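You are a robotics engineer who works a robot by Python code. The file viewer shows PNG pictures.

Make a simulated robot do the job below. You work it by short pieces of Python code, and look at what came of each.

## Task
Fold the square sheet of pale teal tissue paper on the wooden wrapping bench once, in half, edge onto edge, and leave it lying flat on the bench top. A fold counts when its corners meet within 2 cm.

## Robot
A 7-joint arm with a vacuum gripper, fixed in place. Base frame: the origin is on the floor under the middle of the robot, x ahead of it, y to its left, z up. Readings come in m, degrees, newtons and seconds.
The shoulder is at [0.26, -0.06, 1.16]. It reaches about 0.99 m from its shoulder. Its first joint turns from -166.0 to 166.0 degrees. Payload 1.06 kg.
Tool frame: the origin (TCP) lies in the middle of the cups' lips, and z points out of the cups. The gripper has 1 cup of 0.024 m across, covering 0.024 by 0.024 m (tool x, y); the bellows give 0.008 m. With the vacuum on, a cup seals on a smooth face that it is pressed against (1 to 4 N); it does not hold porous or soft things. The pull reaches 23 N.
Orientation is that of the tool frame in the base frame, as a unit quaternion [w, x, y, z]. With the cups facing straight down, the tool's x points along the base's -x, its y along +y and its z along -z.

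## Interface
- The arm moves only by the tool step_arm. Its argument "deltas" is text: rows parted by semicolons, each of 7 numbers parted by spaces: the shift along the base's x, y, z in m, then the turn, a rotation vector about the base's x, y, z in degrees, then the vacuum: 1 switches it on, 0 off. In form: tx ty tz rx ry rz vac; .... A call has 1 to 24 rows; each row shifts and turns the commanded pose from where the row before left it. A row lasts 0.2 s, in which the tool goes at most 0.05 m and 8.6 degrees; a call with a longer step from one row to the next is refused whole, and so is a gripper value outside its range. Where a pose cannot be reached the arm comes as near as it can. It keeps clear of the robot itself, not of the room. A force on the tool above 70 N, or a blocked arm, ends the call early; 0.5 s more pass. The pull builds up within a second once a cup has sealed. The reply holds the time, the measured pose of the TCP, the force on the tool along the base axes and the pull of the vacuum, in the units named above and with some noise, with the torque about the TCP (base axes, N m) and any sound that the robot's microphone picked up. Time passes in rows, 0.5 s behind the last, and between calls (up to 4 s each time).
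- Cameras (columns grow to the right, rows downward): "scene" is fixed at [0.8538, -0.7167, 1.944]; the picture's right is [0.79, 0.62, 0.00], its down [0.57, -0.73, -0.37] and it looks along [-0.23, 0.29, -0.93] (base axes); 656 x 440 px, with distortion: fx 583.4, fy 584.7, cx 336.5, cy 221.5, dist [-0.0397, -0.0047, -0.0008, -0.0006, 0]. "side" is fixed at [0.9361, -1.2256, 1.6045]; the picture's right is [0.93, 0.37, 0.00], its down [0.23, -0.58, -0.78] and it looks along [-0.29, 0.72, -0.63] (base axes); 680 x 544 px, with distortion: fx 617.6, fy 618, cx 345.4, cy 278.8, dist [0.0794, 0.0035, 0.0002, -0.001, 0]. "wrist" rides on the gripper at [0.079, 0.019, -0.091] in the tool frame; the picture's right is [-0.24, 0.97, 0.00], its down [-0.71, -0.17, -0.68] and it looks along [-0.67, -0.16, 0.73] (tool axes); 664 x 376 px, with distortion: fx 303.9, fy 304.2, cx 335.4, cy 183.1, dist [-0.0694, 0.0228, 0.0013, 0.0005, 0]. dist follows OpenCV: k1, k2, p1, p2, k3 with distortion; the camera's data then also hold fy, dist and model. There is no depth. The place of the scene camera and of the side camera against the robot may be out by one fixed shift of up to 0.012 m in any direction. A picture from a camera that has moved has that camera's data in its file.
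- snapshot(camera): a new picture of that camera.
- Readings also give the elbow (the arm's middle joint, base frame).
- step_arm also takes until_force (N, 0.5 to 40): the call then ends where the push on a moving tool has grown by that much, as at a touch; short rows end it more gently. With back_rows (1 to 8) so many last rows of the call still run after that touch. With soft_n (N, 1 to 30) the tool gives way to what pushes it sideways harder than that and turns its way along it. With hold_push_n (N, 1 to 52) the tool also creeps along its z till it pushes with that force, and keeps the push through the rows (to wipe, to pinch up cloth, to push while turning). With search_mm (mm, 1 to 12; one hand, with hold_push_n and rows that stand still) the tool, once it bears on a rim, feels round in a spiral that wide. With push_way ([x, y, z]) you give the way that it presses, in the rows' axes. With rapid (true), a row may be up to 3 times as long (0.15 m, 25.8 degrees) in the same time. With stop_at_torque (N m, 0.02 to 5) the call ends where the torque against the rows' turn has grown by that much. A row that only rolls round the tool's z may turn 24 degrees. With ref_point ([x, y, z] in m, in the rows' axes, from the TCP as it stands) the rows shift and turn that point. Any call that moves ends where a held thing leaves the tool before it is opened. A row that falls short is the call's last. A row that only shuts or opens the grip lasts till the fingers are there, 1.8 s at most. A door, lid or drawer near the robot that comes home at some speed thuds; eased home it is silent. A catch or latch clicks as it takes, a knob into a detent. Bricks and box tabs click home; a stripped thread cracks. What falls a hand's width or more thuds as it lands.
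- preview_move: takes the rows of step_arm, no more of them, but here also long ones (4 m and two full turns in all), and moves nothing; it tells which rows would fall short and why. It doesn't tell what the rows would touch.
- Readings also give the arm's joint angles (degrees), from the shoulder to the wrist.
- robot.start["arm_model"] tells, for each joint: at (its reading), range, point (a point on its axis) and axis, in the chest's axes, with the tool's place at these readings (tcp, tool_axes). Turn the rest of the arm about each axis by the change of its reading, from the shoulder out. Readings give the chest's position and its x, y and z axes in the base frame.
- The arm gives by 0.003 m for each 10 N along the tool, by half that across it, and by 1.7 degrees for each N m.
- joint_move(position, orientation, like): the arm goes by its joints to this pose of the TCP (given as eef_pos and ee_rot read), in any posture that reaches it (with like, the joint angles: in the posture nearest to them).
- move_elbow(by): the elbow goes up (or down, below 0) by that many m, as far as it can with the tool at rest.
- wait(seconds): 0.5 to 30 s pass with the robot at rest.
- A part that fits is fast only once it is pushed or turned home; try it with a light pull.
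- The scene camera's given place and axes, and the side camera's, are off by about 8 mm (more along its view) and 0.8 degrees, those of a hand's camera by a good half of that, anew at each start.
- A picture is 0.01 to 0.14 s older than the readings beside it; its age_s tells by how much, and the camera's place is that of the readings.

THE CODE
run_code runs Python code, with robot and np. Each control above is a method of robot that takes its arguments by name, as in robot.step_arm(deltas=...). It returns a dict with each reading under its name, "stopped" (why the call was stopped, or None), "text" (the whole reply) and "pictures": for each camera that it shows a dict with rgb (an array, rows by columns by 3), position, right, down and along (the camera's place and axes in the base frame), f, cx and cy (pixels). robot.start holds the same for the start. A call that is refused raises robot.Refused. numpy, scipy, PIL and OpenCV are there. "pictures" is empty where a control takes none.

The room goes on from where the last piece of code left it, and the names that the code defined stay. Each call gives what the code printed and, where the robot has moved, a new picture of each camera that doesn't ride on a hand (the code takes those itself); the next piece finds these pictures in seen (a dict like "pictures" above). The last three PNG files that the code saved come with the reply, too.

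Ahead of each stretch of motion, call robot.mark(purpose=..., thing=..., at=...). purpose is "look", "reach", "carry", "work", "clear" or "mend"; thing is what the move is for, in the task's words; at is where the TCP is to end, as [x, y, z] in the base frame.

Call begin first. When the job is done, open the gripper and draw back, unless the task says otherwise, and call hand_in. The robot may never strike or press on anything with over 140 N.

Request:
begin()

```text
The code runs in /workdir/runs/start0.
time: 0.0
eef_pos: [0.1204, -0.4632, 1.1209]
ee_rot: [0.0, 0.0, 1.0, 0.0]
contact_force: [0.2, -0.1, 0.7]
torque: [0.03, 0.03, -0.03]
pull: 0.1
joint angles: [99.4, 13.5, -0.8, 121.9, 0.4, 44.6, -100.4]
elbow: [0.2358, -0.1942, 1.553]
chest position: [0.2618, -0.0007, 1.1596]
chest axes: [[1.0, -0.0004, -0.0006], [0.0004, 1.0, 0.0009], [0.0006, -0.0009, 1.0]]
at 0 s; pictures: scene, side
```

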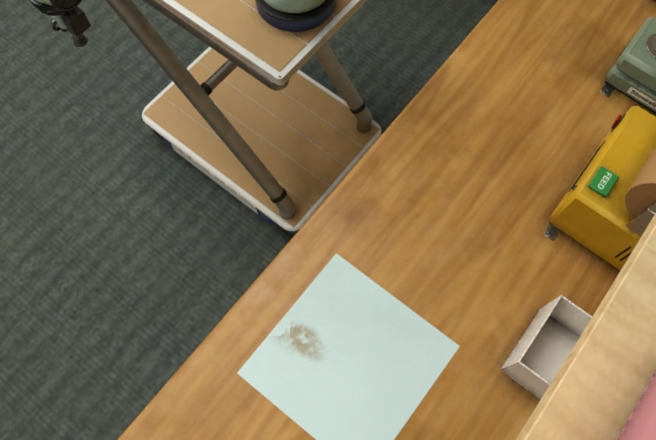

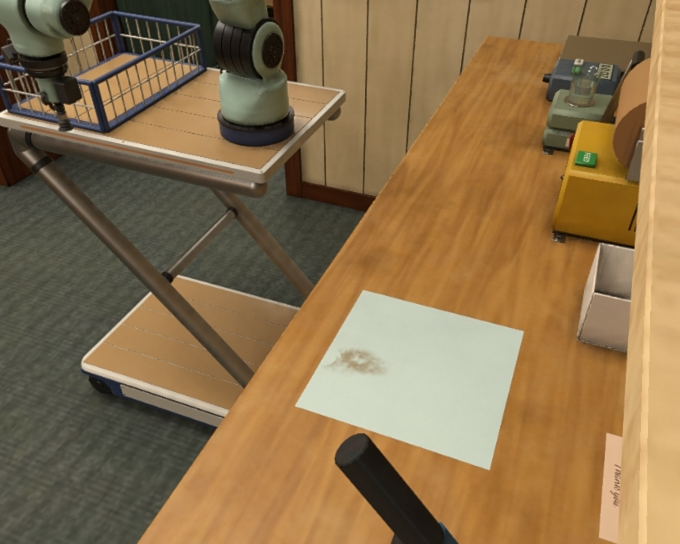

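```python
import cv2, json
from PIL import Image
print(robot.start.keys())
for k,v in robot.start.items():
    if k!='pictures': print(k, v)
for k,p in robot.start['pictures'].items():
    print(k, {a:(b if a!='rgb' else b.shape) for a,b in p.items()})
P=robot.start['pictures']
Image.fromarray(P['scene']['rgb'][230:440,210:490]).resize((1120,840),Image.BICUBIC).save('a.png')
Image.fromarray(P['side']['rgb'][270:490,270:550]).resize((1120,880),Image.BICUBIC).save('b.png')
w=robot.snapshot(camera='wrist')
print(w['text'])
Image.fromarray(w['pictures']['wrist']['rgb']).save('c.png')
print({a:(b if a!='rgb' else b.shape) for a,b in w['pictures']['wrist'].items()})
```

```text
dict_keys(['stopped', 'text', 'time', 'eef_pos', 'ee_rot', 'contact_force', 'torque', 'pull', 'joint angles', 'elbow', 'chest position', 'chest axes', 'pictures', 'arm_model'])
stopped None
text time: 0.0
eef_pos: [0.1204, -0.4632, 1.1209]
ee_rot: [0.0, 0.0, 1.0, 0.0]
contact_force: [0.2, -0.1, 0.7]
torque: [0.03, 0.03, -0.03]
pull: 0.1
joint angles: [99.4, 13.5, -0.8, 121.9, 0.4, 44.6, -100.4]
elbow: [0.2358, -0.1942, 1.553]
chest position: [0.2618, -0.0007, 1.1596]
chest axes: [[1.0, -0.0004, -0.0006], [0.0004, 1.0, 0.0009], [0.0006, -0.0009, 1.0]]
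time 0.0
eef_pos [0.1204, -0.4632, 1.1209]
ee_rot [0.0, 0.0, 1.0, 0.0]
contact_force [0.2, -0.1, 0.7]
torque [0.03, 0.03, -0.03]
pull 0.1
joint angles [99.4, 13.5, -0.8, 121.9, 0.4, 44.6, -100.4]
elbow [0.2358, -0.1942, 1.553]
chest position [0.2618, -0.0007, 1.1596]
chest axes [[1.0, -0.0004, -0.0006], [0.0004, 1.0, 0.0009], [0.0006, -0.0009, 1.0]]
arm_model {'at': [99.35, 13.5, -0.79, 121.85, 0.45, 44.61, -100.44], 'range': [[-164.0, 164.0], [-84.0, 118.0], [-147.0, 147.0], [2.0, 147.0], [-164.0, 164.0], [-115.0, 115.0], [-172.0, 172.0]], 'point': [[-0.0007, -0.0591, -0.1494], [-0.0008, -0.0589, 0.0006], [-0.0055, -0.0874, 0.1212], [-0.0235, -0.1916, 0.3934], [-0.043, -0.3005, 0.3378], [-0.1412, -0.4607, 0.1604], [-0.141, -0.4609, 0.0904]], 'axis': [[0.0006, -0.0009, -1.0], [0.9867, -0.1625, 0.0008], [-0.0386, -0.2294, 0.9726], [0.9844, -0.1757, -0.0024], [-0.1252, -0.6921, -0.7108], [0.9835, -0.1811, 0.0031], [0.0028, -0.002, -1.0]], 'slides': [False, False, False, False, False, False, False], 'tcp': [-0.1407, -0.4611, -0.0376], 'tool_axes': [[-1.0, -0.0001, -0.0028], [-0.0001, 1.0, -0.002], [0.0028, -0.002, -1.0]]}
scene {'position': array([ 0.8538, -0.7167,  1.944 ]), 'right': array([0.786 , 0.6182, 0.    ]), 'down': array([ 0.5733, -0.729 , -0.374 ]), 'along': array([-0.2312,  0.294 , -0.9274]), 'f': 583.4, 'cx': 336.5, 'cy': 221.5, 'fy': 584.7, 'dist': array([-0.0397, -0.0047, -0.0008, -0.0006,  0.    ]), 'model': 'radial', 'age_s': 0.052, 'rgb': (440, 656, 3)}
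wrist {'position': array([ 0.0435, -0.4446,  1.2117]), 'right': array([0.2361, 0.9718, 0.0014]), 'down': array([ 0.7056, -0.1724,  0.6873]), 'along': array([ 0.6681, -0.1613, -0.7263]), 'f': 303.9, 'cx': 335.4, 'cy': 183.1, 'fy': 304.2, 'dist': array([-0.0694,  0.0228,  0.0013,  0.0005,  0.    ]), 'model': 'radial', 'age_s': 0.046, 'rgb': (376, 664, 3)}
side {'position': array([ 0.9361, -1.2256,  1.6045]), 'right': array([0.9294, 0.3692, 0.    ]), 'down': array([ 0.2315, -0.5827, -0.779 ]), 'along': array([-0.2876,  0.724 , -0.627 ]), 'f': 617.6, 'cx': 345.4, 'cy': 278.8, 'fy': 618.0, 'dist': array([ 0.0794,  0.0035,  0.0002, -0.001 ,  0.    ]), 'model': 'radial', 'age_s': 0.049, 'rgb': (544, 680, 3)}
taken
{'position': array([ 0.0435, -0.4446,  1.2117]), 'right': array([0.2361, 0.9718, 0.0014]), 'down': array([ 0.7056, -0.1724,  0.6873]), 'along': array([ 0.6681, -0.1613, -0.7263]), 'f': 303.9, 'cx': 335.4, 'cy': 183.1, 'fy': 304.2, 'dist': array([-0.0694,  0.0228,  0.0013,  0.0005,  0.    ]), 'model': 'radial', 'age_s': 0.046, 'rgb': (376, 664, 3)}
at 0 s; pictures: a.png, b.png, c.png
```

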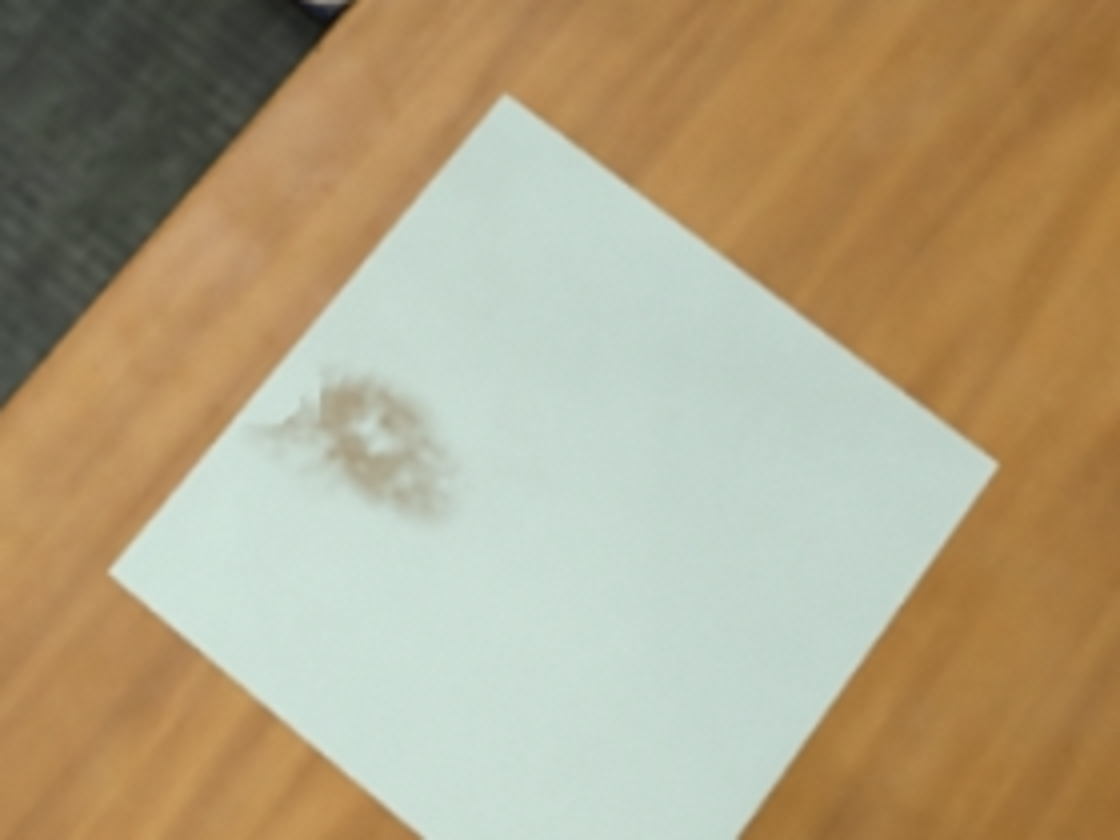

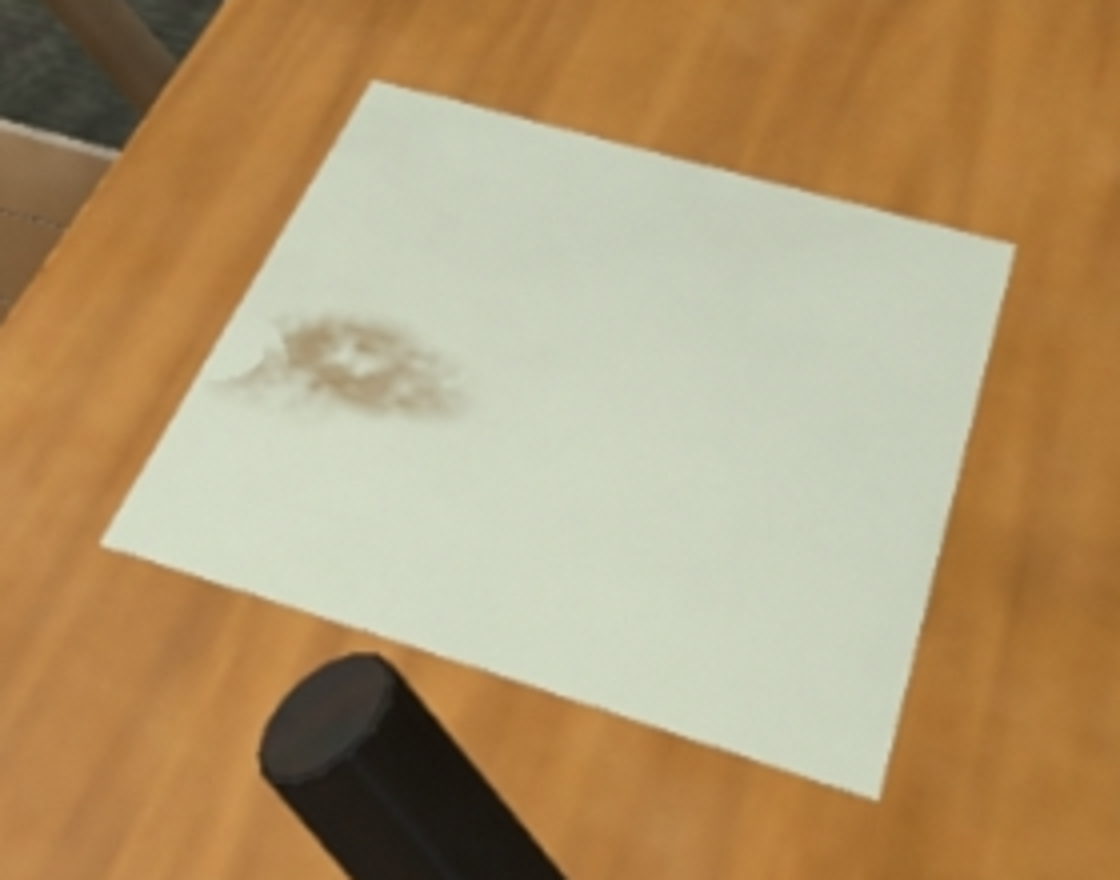

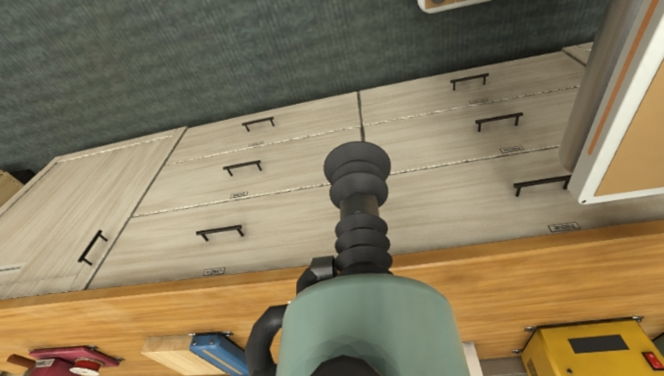

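```python
def K(p): return np.array([[p['f'],0,p['cx']],[0,p['fy'],p['cy']],[0,0,1.]])
def Rm(p):
    R=np.array([p['right'],p['down'],p['along']],float)
    u,s,vt=np.linalg.svd(R); return u@vt
def ray(p,uv):
    n=cv2.undistortPointsIter(np.array(uv,float).reshape(-1,1,2),K(p),np.array(p['dist'],float),None,None,(3,50,1e-9)).reshape(-1,2)
    d=np.c_[n,np.ones(len(n))]@Rm(p)
    return d/np.linalg.norm(d,axis=1)[:,None]
def onz(p,uv,z):
    d=ray(p,uv); o=np.array(p['position'])
    return o+d*((z-o[2])/d[:,2])[:,None]
def proj(p,X):
    X=np.array(X,float).reshape(-1,3)
    c=(X-p['position'])@Rm(p).T
    return cv2.projectPoints(c,np.zeros(3),np.zeros(3),K(p),np.array(p['dist'],float))[0].reshape(-1,2)
def tri(obs):
    A=np.zeros((3,3));b=np.zeros(3)
    for p,uv in obs:
        d=ray(p,uv)[0];M=np.eye(3)-np.outer(d,d);A+=M;b+=M@p['position']
    X=np.linalg.solve(A,b)
    return X,[np.round(proj(p,X)[0]-uv,1) for p,uv in obs]
S=P['scene'];D=P['side']
sc={'A':(210+505/4-.5,230+92/4-.5),'B':(210+1000/4-.5,230+465/4-.5),'D':(210+108/4-.5,230+572/4-.5)}
sd={'A':(270+373/4-.5,270+79/4-.5),'B':(270+1017/4-.5,270+245/4-.5),'C':(270+880/4-.5,270+801/4-.5),'D':(270+99/4-.5,270+545/4-.5)}
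for k in sc: print(k,tri([(S,sc[k]),(D,sd[k])]))
print('stain',tri([(S,(210+372/4-.5,230+433/4-.5)),(D,(270+350/4-.5,270+357/4-.5))]))
for z in (0.88,0.9,0.92):
    print(z,onz(D,list(sd.values()),z).round(4),onz(S,list(sc.values()),z).round(4))
Image.fromarray(S['rgb']).resize((1312,880),Image.BICUBIC).save('a.png')
Image.fromarray(D['rgb']).resize((1360,1088),Image.BICUBIC).save('b.png')
```

```text
A (array([ 0.64380774, -0.43596772,  0.90635318]), [array([5.3, 2.7]), array([-6.1, -1.4])])
B (array([ 0.92390283, -0.43811629,  0.90551145]), [array([5.3, 3.3]), array([-6.8, -1. ])])
D (array([ 0.64334701, -0.71559276,  0.90480005]), [array([5.5, 2.6]), array([-7.1, -1.6])])
stain (array([ 0.69545715, -0.59815975,  0.90718387]), [array([5.1, 2.7]), array([-6.5, -1.4])])
0.88 [[ 0.6446 -0.4057  0.88  ]
 [ 0.9345 -0.4077  0.88  ]
 [ 0.9341 -0.6969  0.88  ]
 [ 0.6442 -0.6964  0.88  ]] [[ 0.6271 -0.4308  0.88  ]
 [ 0.9147 -0.4322  0.88  ]
 [ 0.6277 -0.7182  0.88  ]]
0.9 [[ 0.6526 -0.4283  0.9   ]
 [ 0.9345 -0.4303  0.9   ]
 [ 0.9342 -0.7115  0.9   ]
 [ 0.6522 -0.711   0.9   ]] [[ 0.6314 -0.4362  0.9   ]
 [ 0.9136 -0.4376  0.9   ]
 [ 0.6319 -0.7182  0.9   ]]
0.92 [[ 0.6607 -0.4509  0.92  ]
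 [ 0.9346 -0.4528  0.92  ]
 [ 0.9342 -0.7261  0.92  ]
 [ 0.6603 -0.7257  0.92  ]] [[ 0.6356 -0.4415  0.92  ]
 [ 0.9124 -0.4429  0.92  ]
 [ 0.6362 -0.7182  0.92  ]]
at 0 s; pictures: a.png, b.png
```

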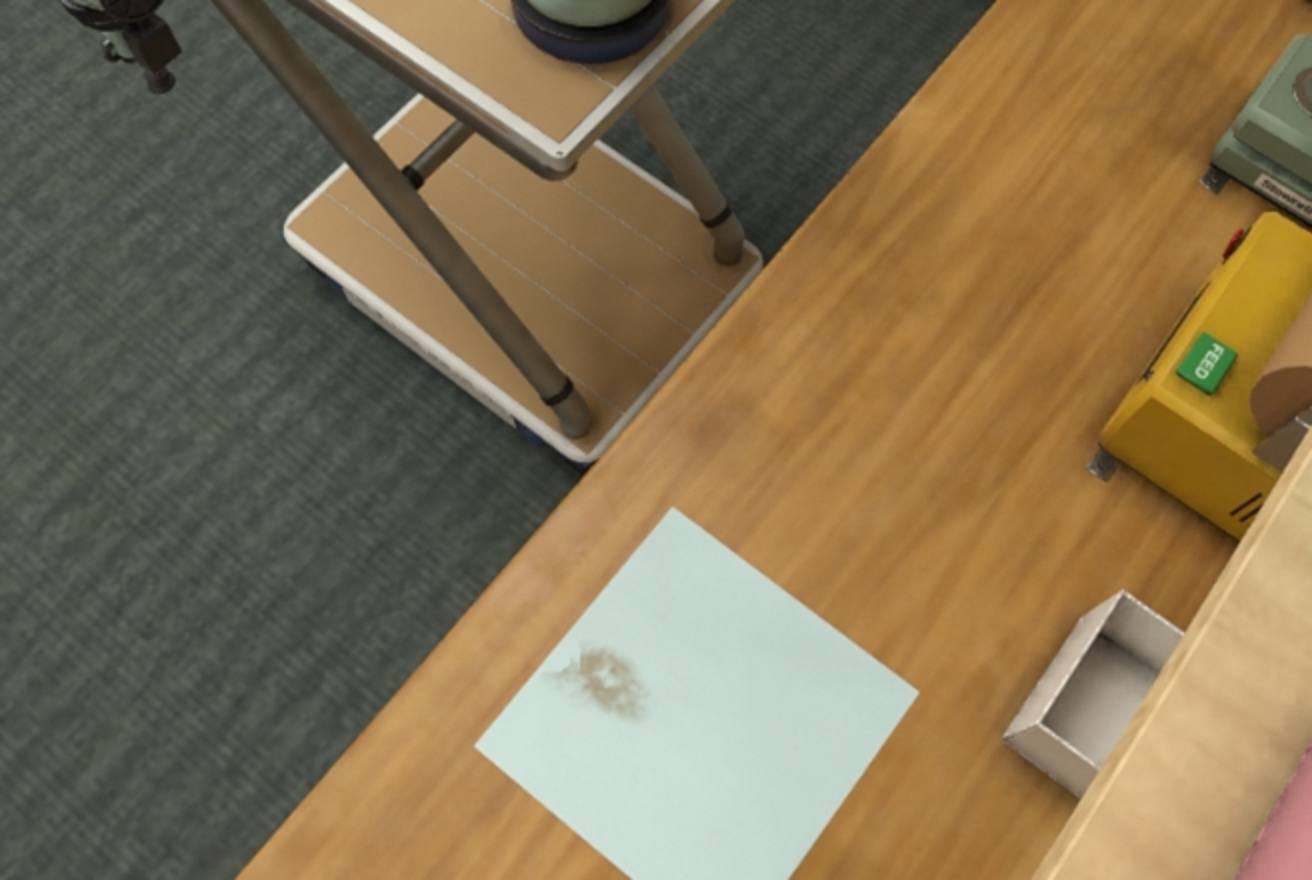

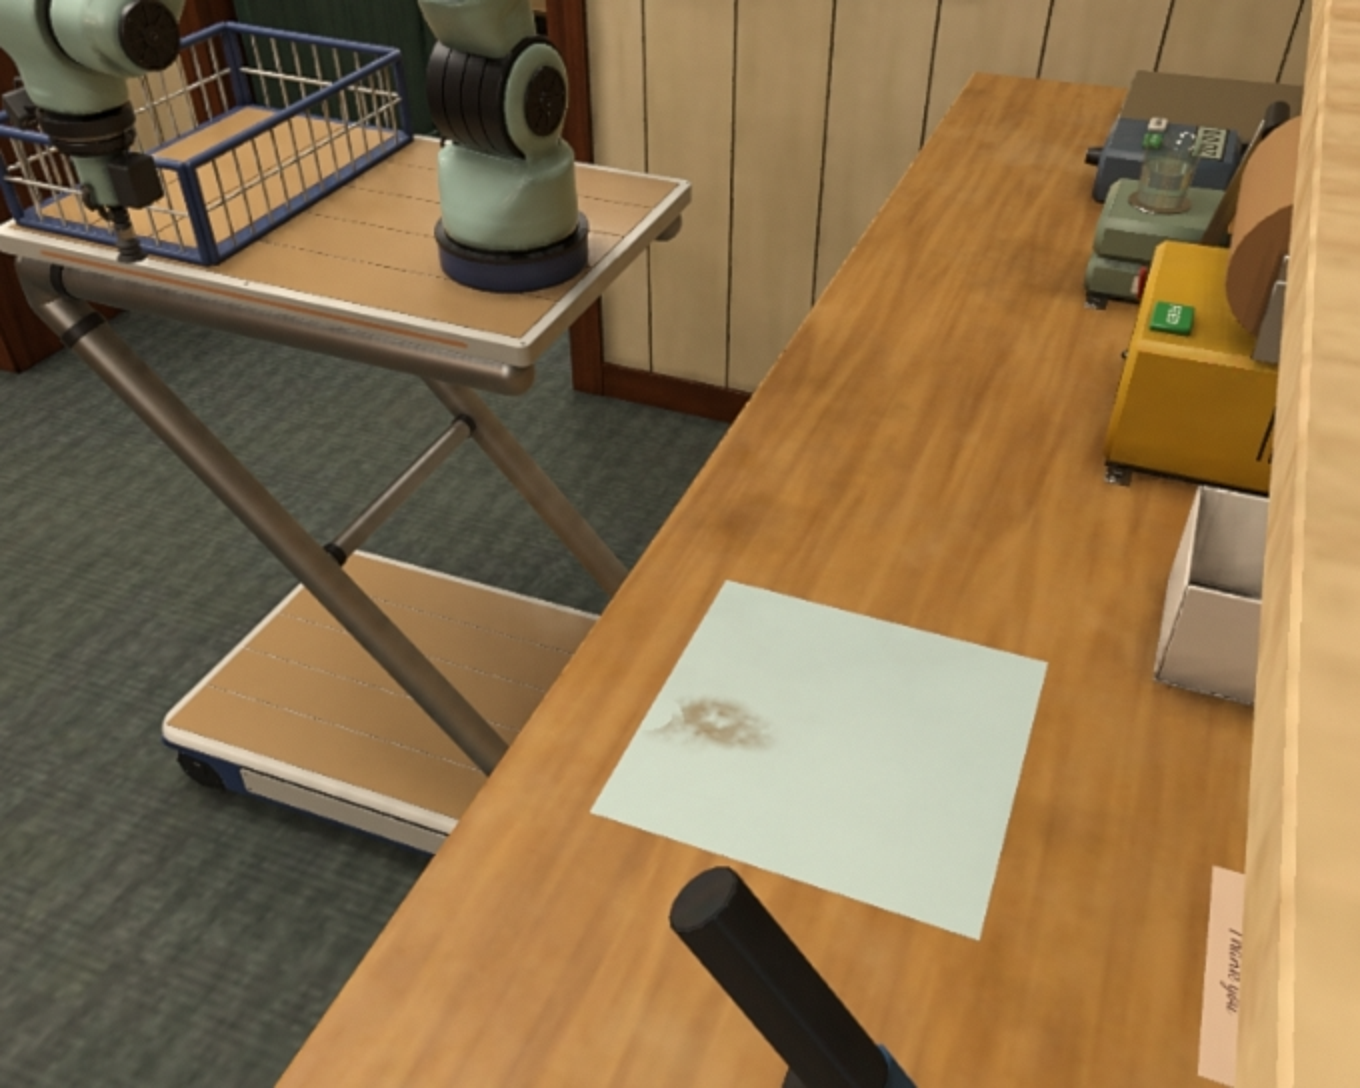

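```python
from scipy.spatial.transform import Rotation as Rot
Image.fromarray(D['rgb'][0:150,0:120]).resize((840,1050),Image.BICUBIC).save('a.png')
Image.fromarray(S['rgb'][0:70,10:120]).resize((1100,700),Image.BICUBIC).save('b.png')
print('tcp proj',proj(S,robot.start['eef_pos']),proj(D,robot.start['eef_pos']))
print('bench edge S',onz(S,[(118,439),(300,228),(497,0)],0.905).round(3))
print('bench edge D',onz(D,[(138,543),(300,308),(487,37)],0.905).round(3))
# shelf edge line
def plane(p,a,b):
    d=ray(p,[a,b]);n=np.cross(d[0],d[1]);n/=np.linalg.norm(n);return n,n@p['position']
n1,c1=plane(S,(655,215),(517,439));n2,c2=plane(D,(655,10),(619,540))
for y in (-0.8,-0.5): print('shelf',np.linalg.solve(np.array([n1,n2,[0,1,0]]),[c1,c2,y]))
print('box',tri([(S,(561,296)),(D,(599,243))]),tri([(S,(502,369)),(D,(578,339))]))
print('cart corner',tri([(S,(281,80)),(D,(262,174))]))
def rows(R): return '; '.join(' '.join(f'{x:.5f}' for x in r[:6])+f' {int(r[6])}' for r in R)
p0=np.array(robot.start['eef_pos'])
for tgt in ([0.910,-0.576,0.905],[0.910,-0.50,0.905],[0.910,-0.46,0.905],[0.784,-0.45,0.905]):
    d=np.array(tgt)-p0
    print(tgt,robot.preview_move(deltas=rows([[d[0],d[1],-0.1,0,0,0,0],[0,0,d[2]+0.1,0,0,0,0]]))['text'])
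```

```text
tcp proj [[95.68652248 50.43762409]] [[ 69.58510831 130.46835844]]
bench edge S [[ 0.549 -0.926  0.905]
 [ 0.548 -0.441  0.905]
 [ 0.547  0.269  0.905]]
bench edge D [[ 0.572 -0.961  0.905]
 [ 0.573 -0.52   0.905]
 [ 0.579  0.983  0.905]]
shelf [ 0.28191856 -0.8         4.58726282]
shelf [ 0.18237623 -0.5         5.04203575]
box (array([ 1.00531653, -0.29145562,  1.00315953]), [array([5.1, 3. ]), array([-6.2, -0.4])]) (array([ 1.00580356, -0.4263414 ,  0.9061108 ]), [array([5.5, 3.6]), array([-7.3, -1. ])])
cart corner (array([ 0.34711865, -0.23643038,  0.97152838]), [array([4.6, 2.2]), array([-4.7, -1.5])])
[0.91, -0.576, 0.905] would fall short: row 1, 2 (row 1: the arm is stretched; short by 0.043 m and 0.0 degrees; no clear posture reaches the last pose from here; it does with the tool turned by [-21.0, -21.0, 0.0] degrees about the base axes)
[0.91, -0.5, 0.905] every row is in reach
[0.91, -0.46, 0.905] every row is in reach
[0.784, -0.45, 0.905] every row is in reach
at 0 s; pictures: scene, side, a.png, b.png
```

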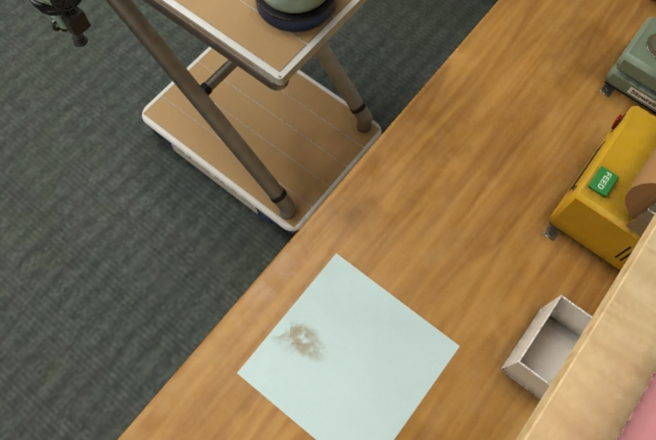

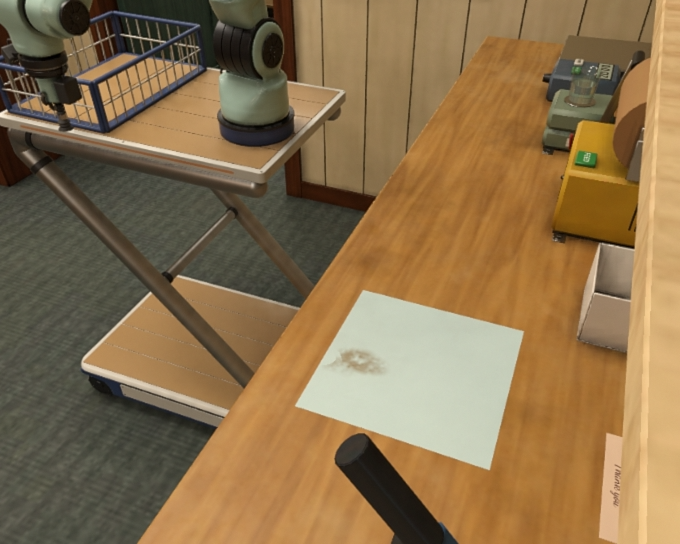

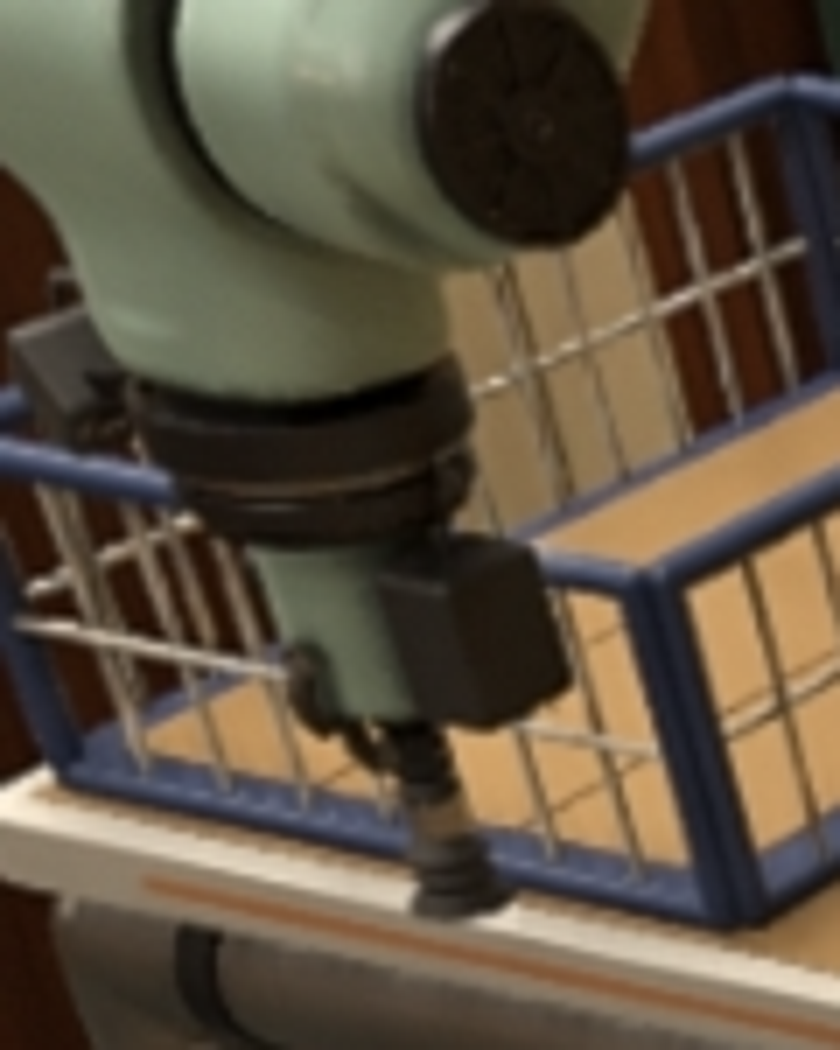

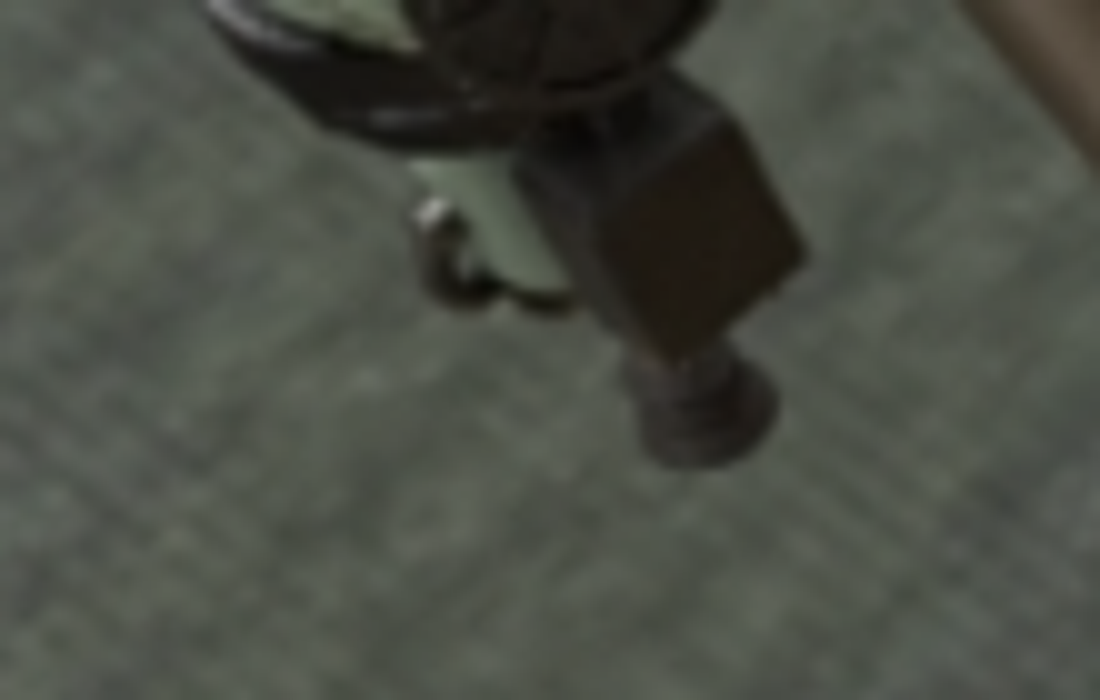

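```python
print(onz(S,[(655,215),(586,327),(517,439)],0.905).round(3))
print(onz(D,[(655,10),(640,200),(619,540)],0.905).round(3))
print(n1,c1,n2,c2)
Image.fromarray(S['rgb'][180:440,456:656]).resize((800,1040),Image.BICUBIC).save('a.png')
Image.fromarray(D['rgb'][0:544,520:680]).resize((400,1360),Image.BICUBIC).save('b.png')
Image.fromarray(w['pictures']['wrist']['rgb']).rotate(180).resize((1328,752),Image.BICUBIC).save('c.png')
```

```text
[[ 1.076  0.008  0.905]
 [ 1.076 -0.27   0.905]
 [ 1.078 -0.509  0.905]]
[[ 1.092  1.465  0.905]
 [ 1.094  0.056  0.905]
 [ 1.09  -0.75   0.905]]
[-0.97735672 -0.0035764  -0.2115681 ] -1.2431923389213173 [-9.76758517e-01  8.25750238e-04 -2.14341124e-01] -1.2592660202351498
at 0 s; pictures: a.png, b.png, c.png
```

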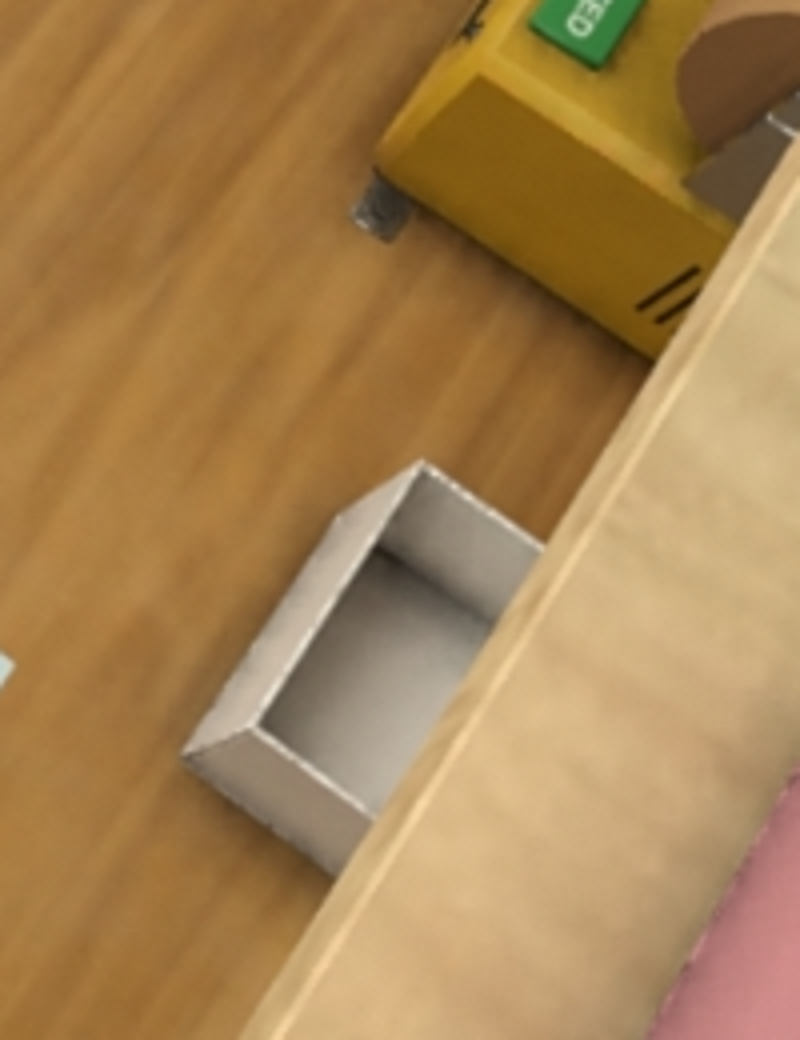

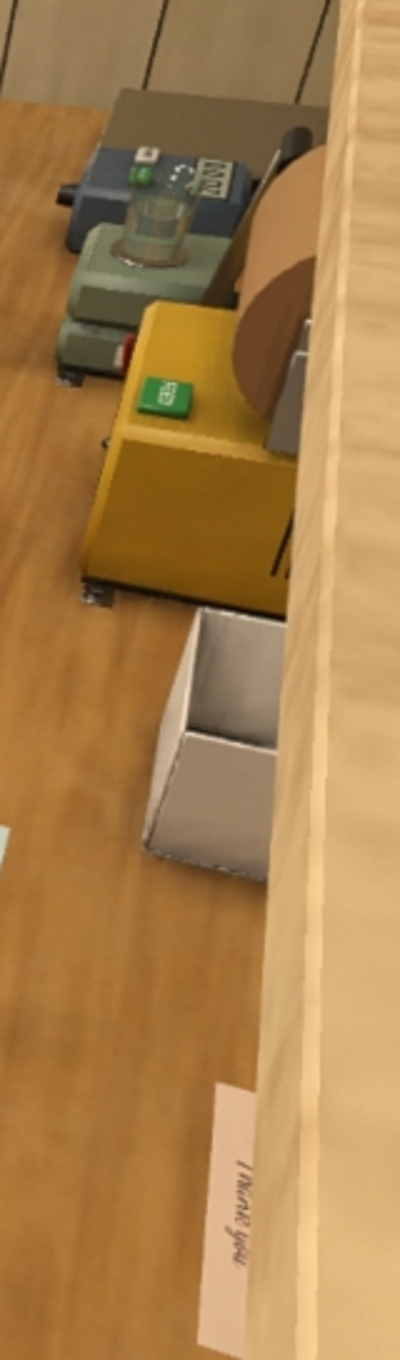

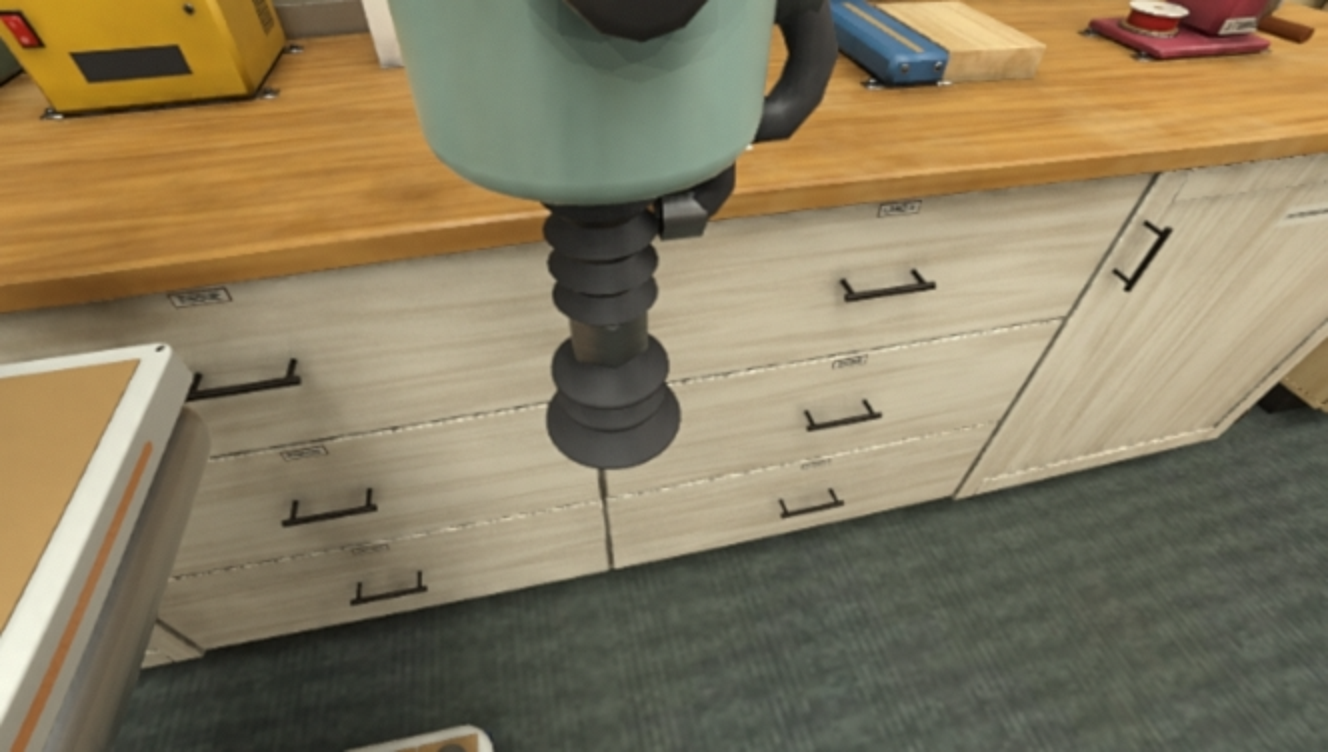

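```python
R0=Rot.from_quat([0,1,0,0])  # xyzw, cup down
def ori(yaw,tilt):  # yaw about z, then tilt so that the cup points toward +x
    return Rot.from_euler('y',-tilt,degrees=True)*Rot.from_euler('z',yaw,degrees=True)*R0
def q2R(q): return Rot.from_quat([q[1],q[2],q[3],q[0]])
def mkrows(p,R,poses,vac):
    out=[]
    for (q,Q) in poses:
        out.append(list(np.array(q)-p)+list((Q*R.inv()).as_rotvec(degrees=True))+[vac]); p=np.array(q);R=Q
    return out
for yaw in (90,-90,0):
    poses=[([0.79,-0.445,0.905],ori(0,0)),([0.79,-0.315,0.915],ori(0,0)),([0.92,-0.445,0.95],ori(yaw,0)),([0.92,-0.445,0.905],ori(yaw,0)),
       ([0.90,-0.445,0.96],ori(yaw,30)),([0.85,-0.445,1.01],ori(yaw,60)),([0.79,-0.445,1.02],ori(yaw,80)),([0.72,-0.445,0.99],ori(yaw,90)),([0.65,-0.445,0.94],ori(yaw,90)),([0.65,-0.445,0.94],ori(yaw,110))]
    print(yaw,ori(yaw,0).as_matrix().round(2).T.tolist(),robot.preview_move(deltas=rows(mkrows(p0,R0,poses,0)))['text'])
```

```text
90 [[-0.0, -1.0, -0.0], [-1.0, 0.0, 0.0], [0.0, 0.0, -1.0]] every row is in reach
-90 [[-0.0, 1.0, 0.0], [1.0, 0.0, 0.0], [0.0, 0.0, -1.0]] every row is in reach
0 [[-1.0, 0.0, 0.0], [0.0, 1.0, 0.0], [0.0, 0.0, -1.0]] every row is in reach
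at 0 s; pictures: scene, side
```

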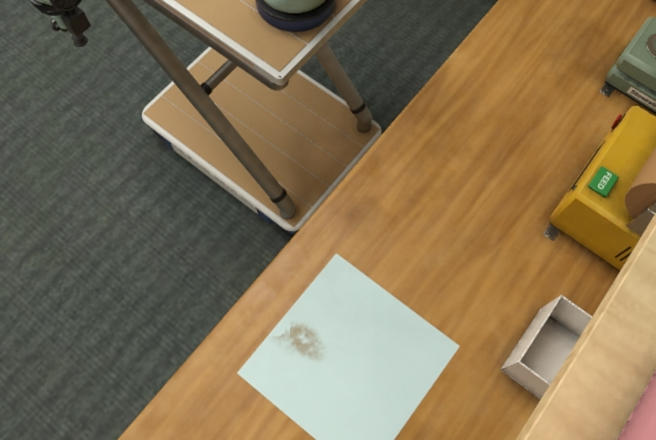

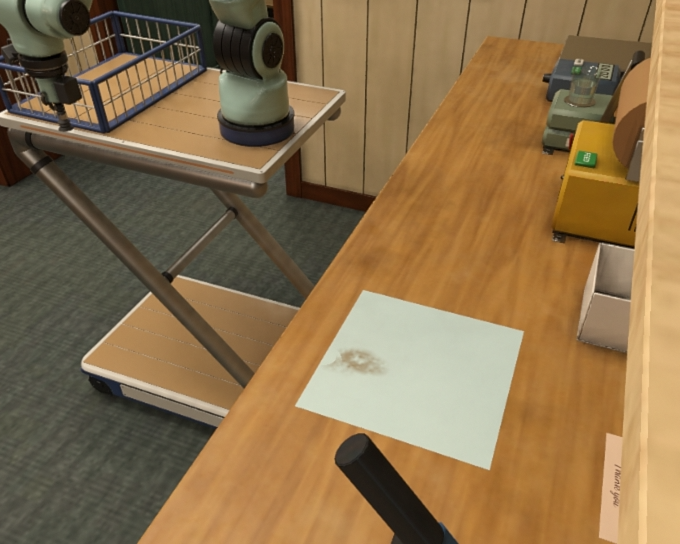

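```python
from scipy.interpolate import PchipInterpolator, CubicSpline
st={'p':p0.copy(),'R':R0,'r':robot.start}
def path(wps,vmax=0.04,amax=7.0,ease=True,n=None):
    """wps: list of (pos,Rot); smooth path from the commanded pose"""
    Ps=np.array([st['p']]+[np.array(a,float) for a,b in wps]); Rs=[st['R']]+[b for a,b in wps]
    seg=[max(np.linalg.norm(Ps[i+1]-Ps[i])/vmax,np.degrees((Rs[i+1]*Rs[i].inv()).magnitude())/amax,1e-3) for i in range(len(wps))]
    T=np.r_[0,np.cumsum(seg)]
    f=PchipInterpolator(T,Ps)
    from scipy.spatial.transform import Slerp
    sl=Slerp(T,Rot.concatenate(Rs))
    N=n or int(np.ceil(T[-1]))+(2 if ease else 0)
    while True:
        wv=np.ones(N)
        if ease and N>=4: wv[0]=wv[-1]=0.35; wv[1]=wv[-2]=0.75
        t=np.minimum(np.cumsum(wv)/wv.sum()*T[-1],T[-1])
        poses=[(f(x),sl(x)) for x in t]
        rr=np.array(mkrows(st['p'],st['R'],poses,0))
        if np.linalg.norm(rr[:,:3],axis=1).max()<0.0495 and np.linalg.norm(rr[:,3:6],axis=1).max()<8.5: return poses
        N+=1
def show(r): print(r['text'].replace('\n',' | ')[:700])
def run(poses,vac,**kw):
    rr=mkrows(st['p'],st['R'],poses,0)
    for i,x in enumerate(rr): x[6]=vac[i] if isinstance(vac,(list,tuple)) else vac
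    assert len(rr)<=24,len(rr)
    r=robot.step_arm(deltas=rows(rr),**kw)
    if r['stopped']: st['p']=np.array(r['eef_pos']); st['R']=poses[-1][1] if np.degrees((poses[-1][1]*q2R(r['ee_rot']).inv()).magnitude())<1.5 else q2R(r['ee_rot'])
    else: st['p']=np.array(poses[-1][0]); st['R']=poses[-1][1]
    st['r']=r; show(r); return r
def snap(c): return robot.snapshot(camera=c)['pictures'][c]
robot.mark(purpose='reach',thing='tissue paper, middle of its left edge',at=[0.79,-0.448,0.905])
r=run(path([([0.63,-0.45,1.04],R0)],vmax=0.045),0)
W1=snap('wrist');S1=snap('scene');D1=snap('side')
Image.fromarray(W1['rgb']).resize((1328,752),Image.BICUBIC).save('c.png')
```

```text
time: 4.1 | eef_pos: [0.629, -0.4489, 1.0421] | ee_rot: [-0.001, 0.0, 1.0, 0.001] | contact_force: [0.3, 0.2, 0.3] | torque: [0.0, -0.01, 0.04] | pull: 0.0 | joint angles: [47.6, 32.1, 10.8, 107.1, -8.6, 41.5, -31.9] | elbow: [0.4343, -0.2426, 1.4902] | joints allow a turn about the tool's z of: [260.0, -190.0] | chest position: [0.2622, -0.0006, 1.1595] | chest axes: [[1.0, 0.0, -0.001], [0.0, 1.0, 0.0009], [0.001, -0.0009, 1.0]]
at 4 s; pictures: scene, side, c.png
```

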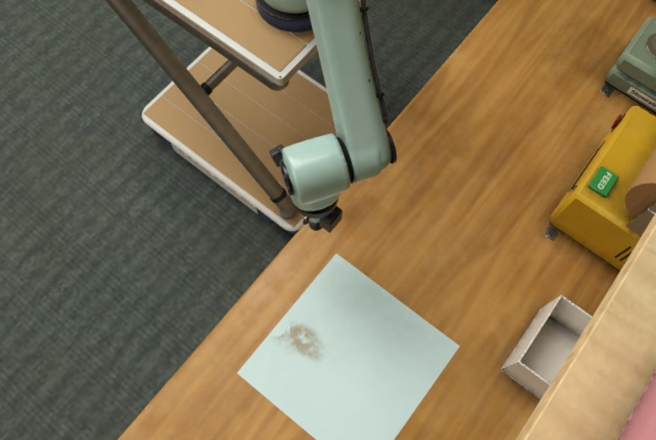

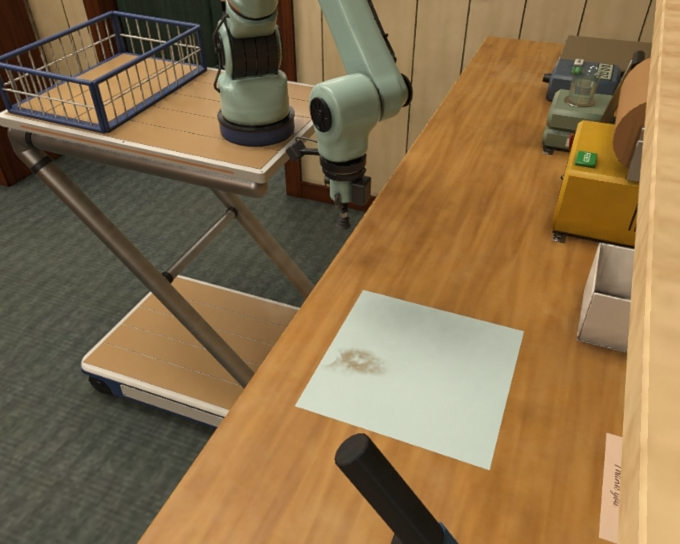

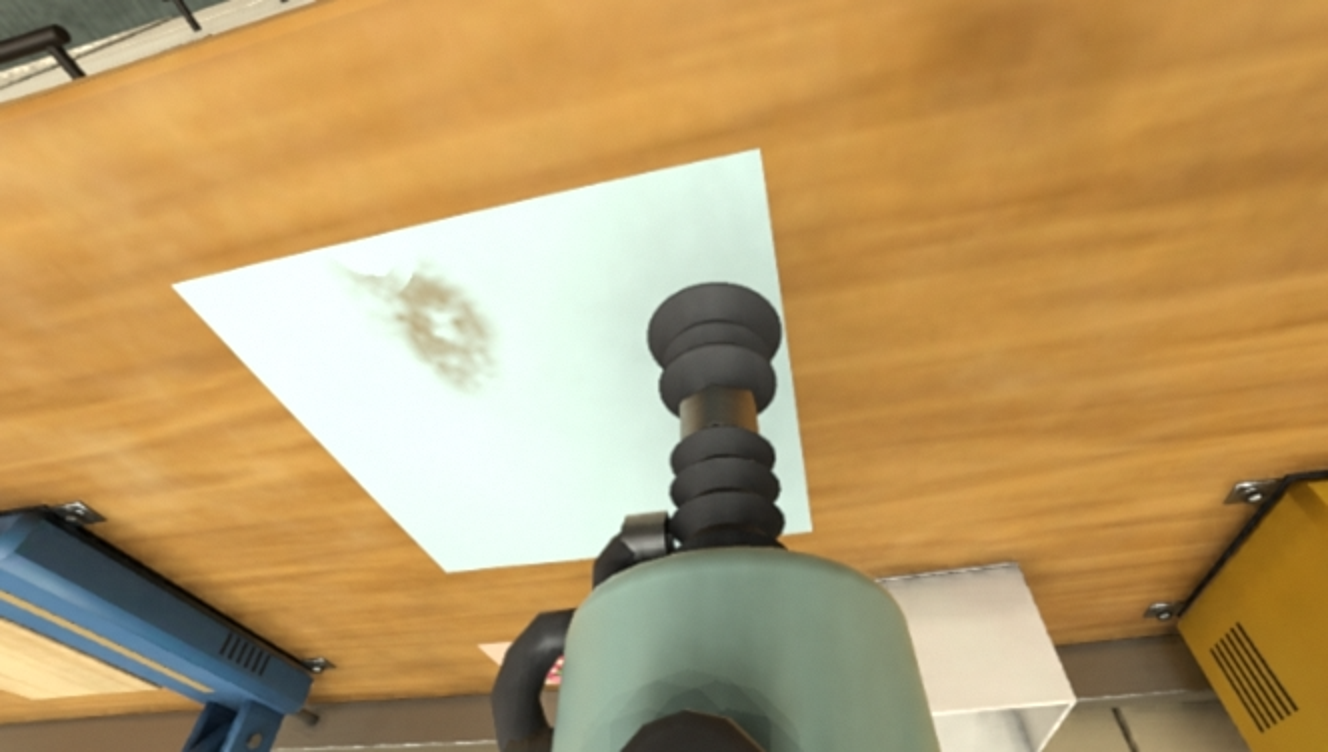

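```python
wc={'A':(759.5/2-.5,149/2-.5),'B':(812/2-.5,531/2-.5),'C':(446/2-.5,573/2-.5),'D':(172/2-.5,285/2-.5)}
for z in (0.895,0.905,0.915):
    X=onz(W1,list(wc.values()),z);print(z,X.round(4)[:,:2].tolist(),np.linalg.norm(X-np.roll(X,1,0),axis=1).round(4))
tcp=np.array(r['eef_pos'])
print('tcp proj',proj(W1,tcp), 'ring',proj(W1,tcp+0.012*np.array([[np.cos(a),np.sin(a),0] for a in np.linspace(0,6.283,40)])).min(0),proj(W1,tcp+0.012*np.array([[np.cos(a),np.sin(a),0] for a in np.linspace(0,6.283,40)])).max(0))
print('seen ring', 647/2-.5,282/2-.5,781/2-.5)
print(proj(D1,tcp),proj(S1,tcp))
Image.fromarray(D1['rgb'][120:250,270:400]).resize((1040,1040),Image.BICUBIC).save('a.png')
print({a:b for a,b in W1.items() if a!='rgb'})
```

```text
0.895 [[0.6591, -0.42], [0.9512, -0.4227], [0.9465, -0.714], [0.6557, -0.7105]] [0.2905 0.2921 0.2914 0.2908]
0.905 [[0.6546, -0.4205], [0.9344, -0.4231], [0.9299, -0.7021], [0.6513, -0.6988]] [0.2783 0.2799 0.2791 0.2786]
0.915 [[0.6501, -0.4209], [0.9177, -0.4234], [0.9133, -0.6903], [0.6469, -0.687]] [0.2662 0.2676 0.2669 0.2665]
tcp proj [[336.39577606 172.50239833]] ring [306.36711129 148.25466554] [366.45664448 193.65566573]
seen ring 323.0 140.5 390.0
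[[346.21908353 226.06992341]] [[329.77294939 229.49112392]]
{'position': array([ 0.5512, -0.4304,  1.1335]), 'right': array([0.2362, 0.9718, 0.    ]), 'down': array([ 0.7086, -0.1722,  0.6843]), 'along': array([ 0.6649, -0.1616, -0.7292]), 'f': 303.9, 'cx': 335.4, 'cy': 183.1, 'fy': 304.2, 'dist': array([-0.0694,  0.0228,  0.0013,  0.0005,  0.    ]), 'model': 'radial', 'age_s': 0.055}
at 4 s; pictures: a.png
```

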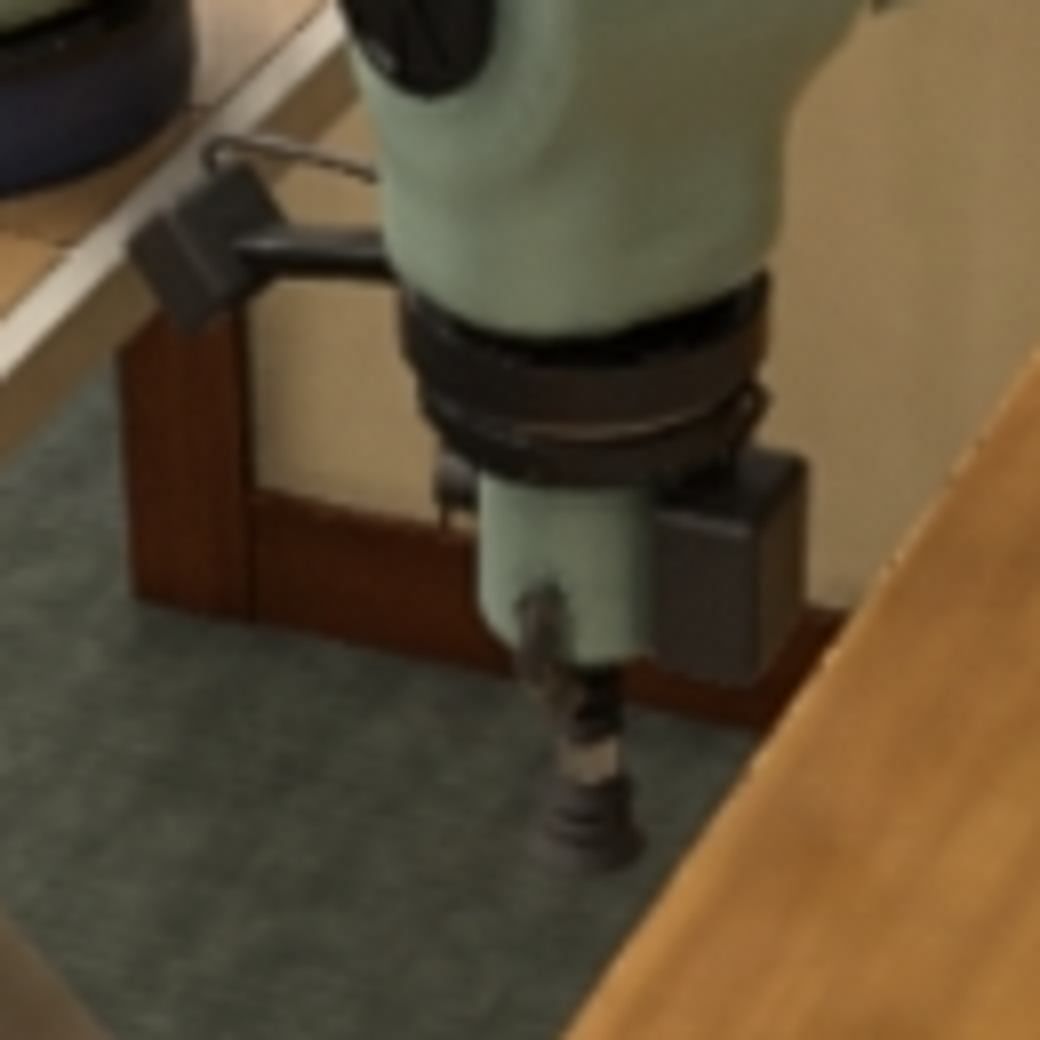

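```python
from scipy.optimize import least_squares
def adj(p,x,Rt=None):
    # x: 3 shift, 3 rot in camera axes
    R=Rm(p);q=dict(p)
    q['position']=np.array(p['position'])+x[:3]@R
    R2=Rot.from_rotvec(x[3:6]).as_matrix()@R
    q['right'],q['down'],q['along']=R2
    return q
def square(x):
    cx,cy,th,L,z=x
    c,s=np.cos(th),np.sin(th)
    return np.array([[cx+c*a*L/2-s*b*L/2,cy+s*a*L/2+c*b*L/2,z] for a,b in ((-1,1),(1,1),(1,-1),(-1,-1))])
ring=np.array([[np.cos(a),np.sin(a),0] for a in np.linspace(0,6.283,200)])
W0=w['pictures']['wrist']; tcp1=tcp.copy()
extra=[]
def res(x):
    s=adj(S,x[0:6]);d=adj(D,x[6:12]);wv=adj(W1,x[12:18]);Q=square(x[18:23]);rad=x[23]
    o=[]
    o+=list(((proj(s,Q[[0,1,3]])-np.array([sc[k] for k in 'ABD']))/0.5).ravel())
    o+=list(((proj(d,Q)-np.array([sd[k] for k in 'ABCD']))/0.5).ravel())
    o+=list(((proj(wv,Q)-np.array([wc[k] for k in 'ABCD']))/0.6).ravel())
    o+=list((proj(d,p0)[0]-(65.6,127.1))/1.)+list((proj(d,tcp1)[0]-(343.1,224.8))/0.8)+list((proj(s,p0)[0]-(80.3,40.7))/1.)
    g=proj(wv,tcp1+rad*ring)
    o+=[(g[:,0].min()-323)/1,(g[:,0].max()-390)/1,(g[:,1].min()-140.5)/1,(rad-0.012)/0.0005]
    o+=list(x[0:3]/0.01)+list(x[3:6]/0.012)+list(x[6:9]/0.01)+list(x[9:12]/0.012)+list(x[12:15]/0.005)+list(x[15:18]/0.007)
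    for e in extra: o+=list(e(x))
    return np.array(o)
x0=np.r_[np.zeros(18),0.79,-0.57,0,0.28,0.905,0.012]
sol=least_squares(res,x0,x_scale=0.01);xs=sol.x
print(xs.round(4),res(xs).round(1));print(square(xs[18:23]).round(4))
print(np.sqrt(np.diag(np.linalg.inv(sol.jac.T@sol.jac)))[18:].round(4))
```

```text
[ 5.500e-03  2.400e-03  2.700e-03  8.100e-03 -1.770e-02  4.700e-03
  2.000e-03  4.000e-04  2.700e-03  1.900e-03 -3.200e-03  2.600e-03
 -7.700e-03  1.600e-03  7.400e-03  2.000e-04 -1.900e-03  8.200e-03
  7.989e-01 -5.702e-01 -2.000e-03  2.807e-01  8.997e-01  1.240e-02] [ 0.4  0.1  0.1 -0.1 -0.4 -0.2 -0.2  0.1  0.   0.  -0.1  0.4  0.3 -0.5
 -0.2 -0.2 -0.1  0.1  0.4  0.  -0.   0.1 -0.2  0.5  0.1 -0.4 -0.   0.4
  0.3 -0.3  0.   0.9  0.6  0.2  0.3  0.7 -1.5  0.4  0.2  0.   0.3  0.2
 -0.3  0.2 -1.5  0.3  1.5  0.  -0.3  1.2]
[[ 0.6588 -0.4296  0.8997]
 [ 0.9395 -0.4302  0.8997]
 [ 0.9389 -0.7109  0.8997]
 [ 0.6582 -0.7103  0.8997]]
[0.0014 0.0012 0.0034 0.0013 0.0016 0.0003]
at 4 s; pictures: none, as the robot has not moved
```

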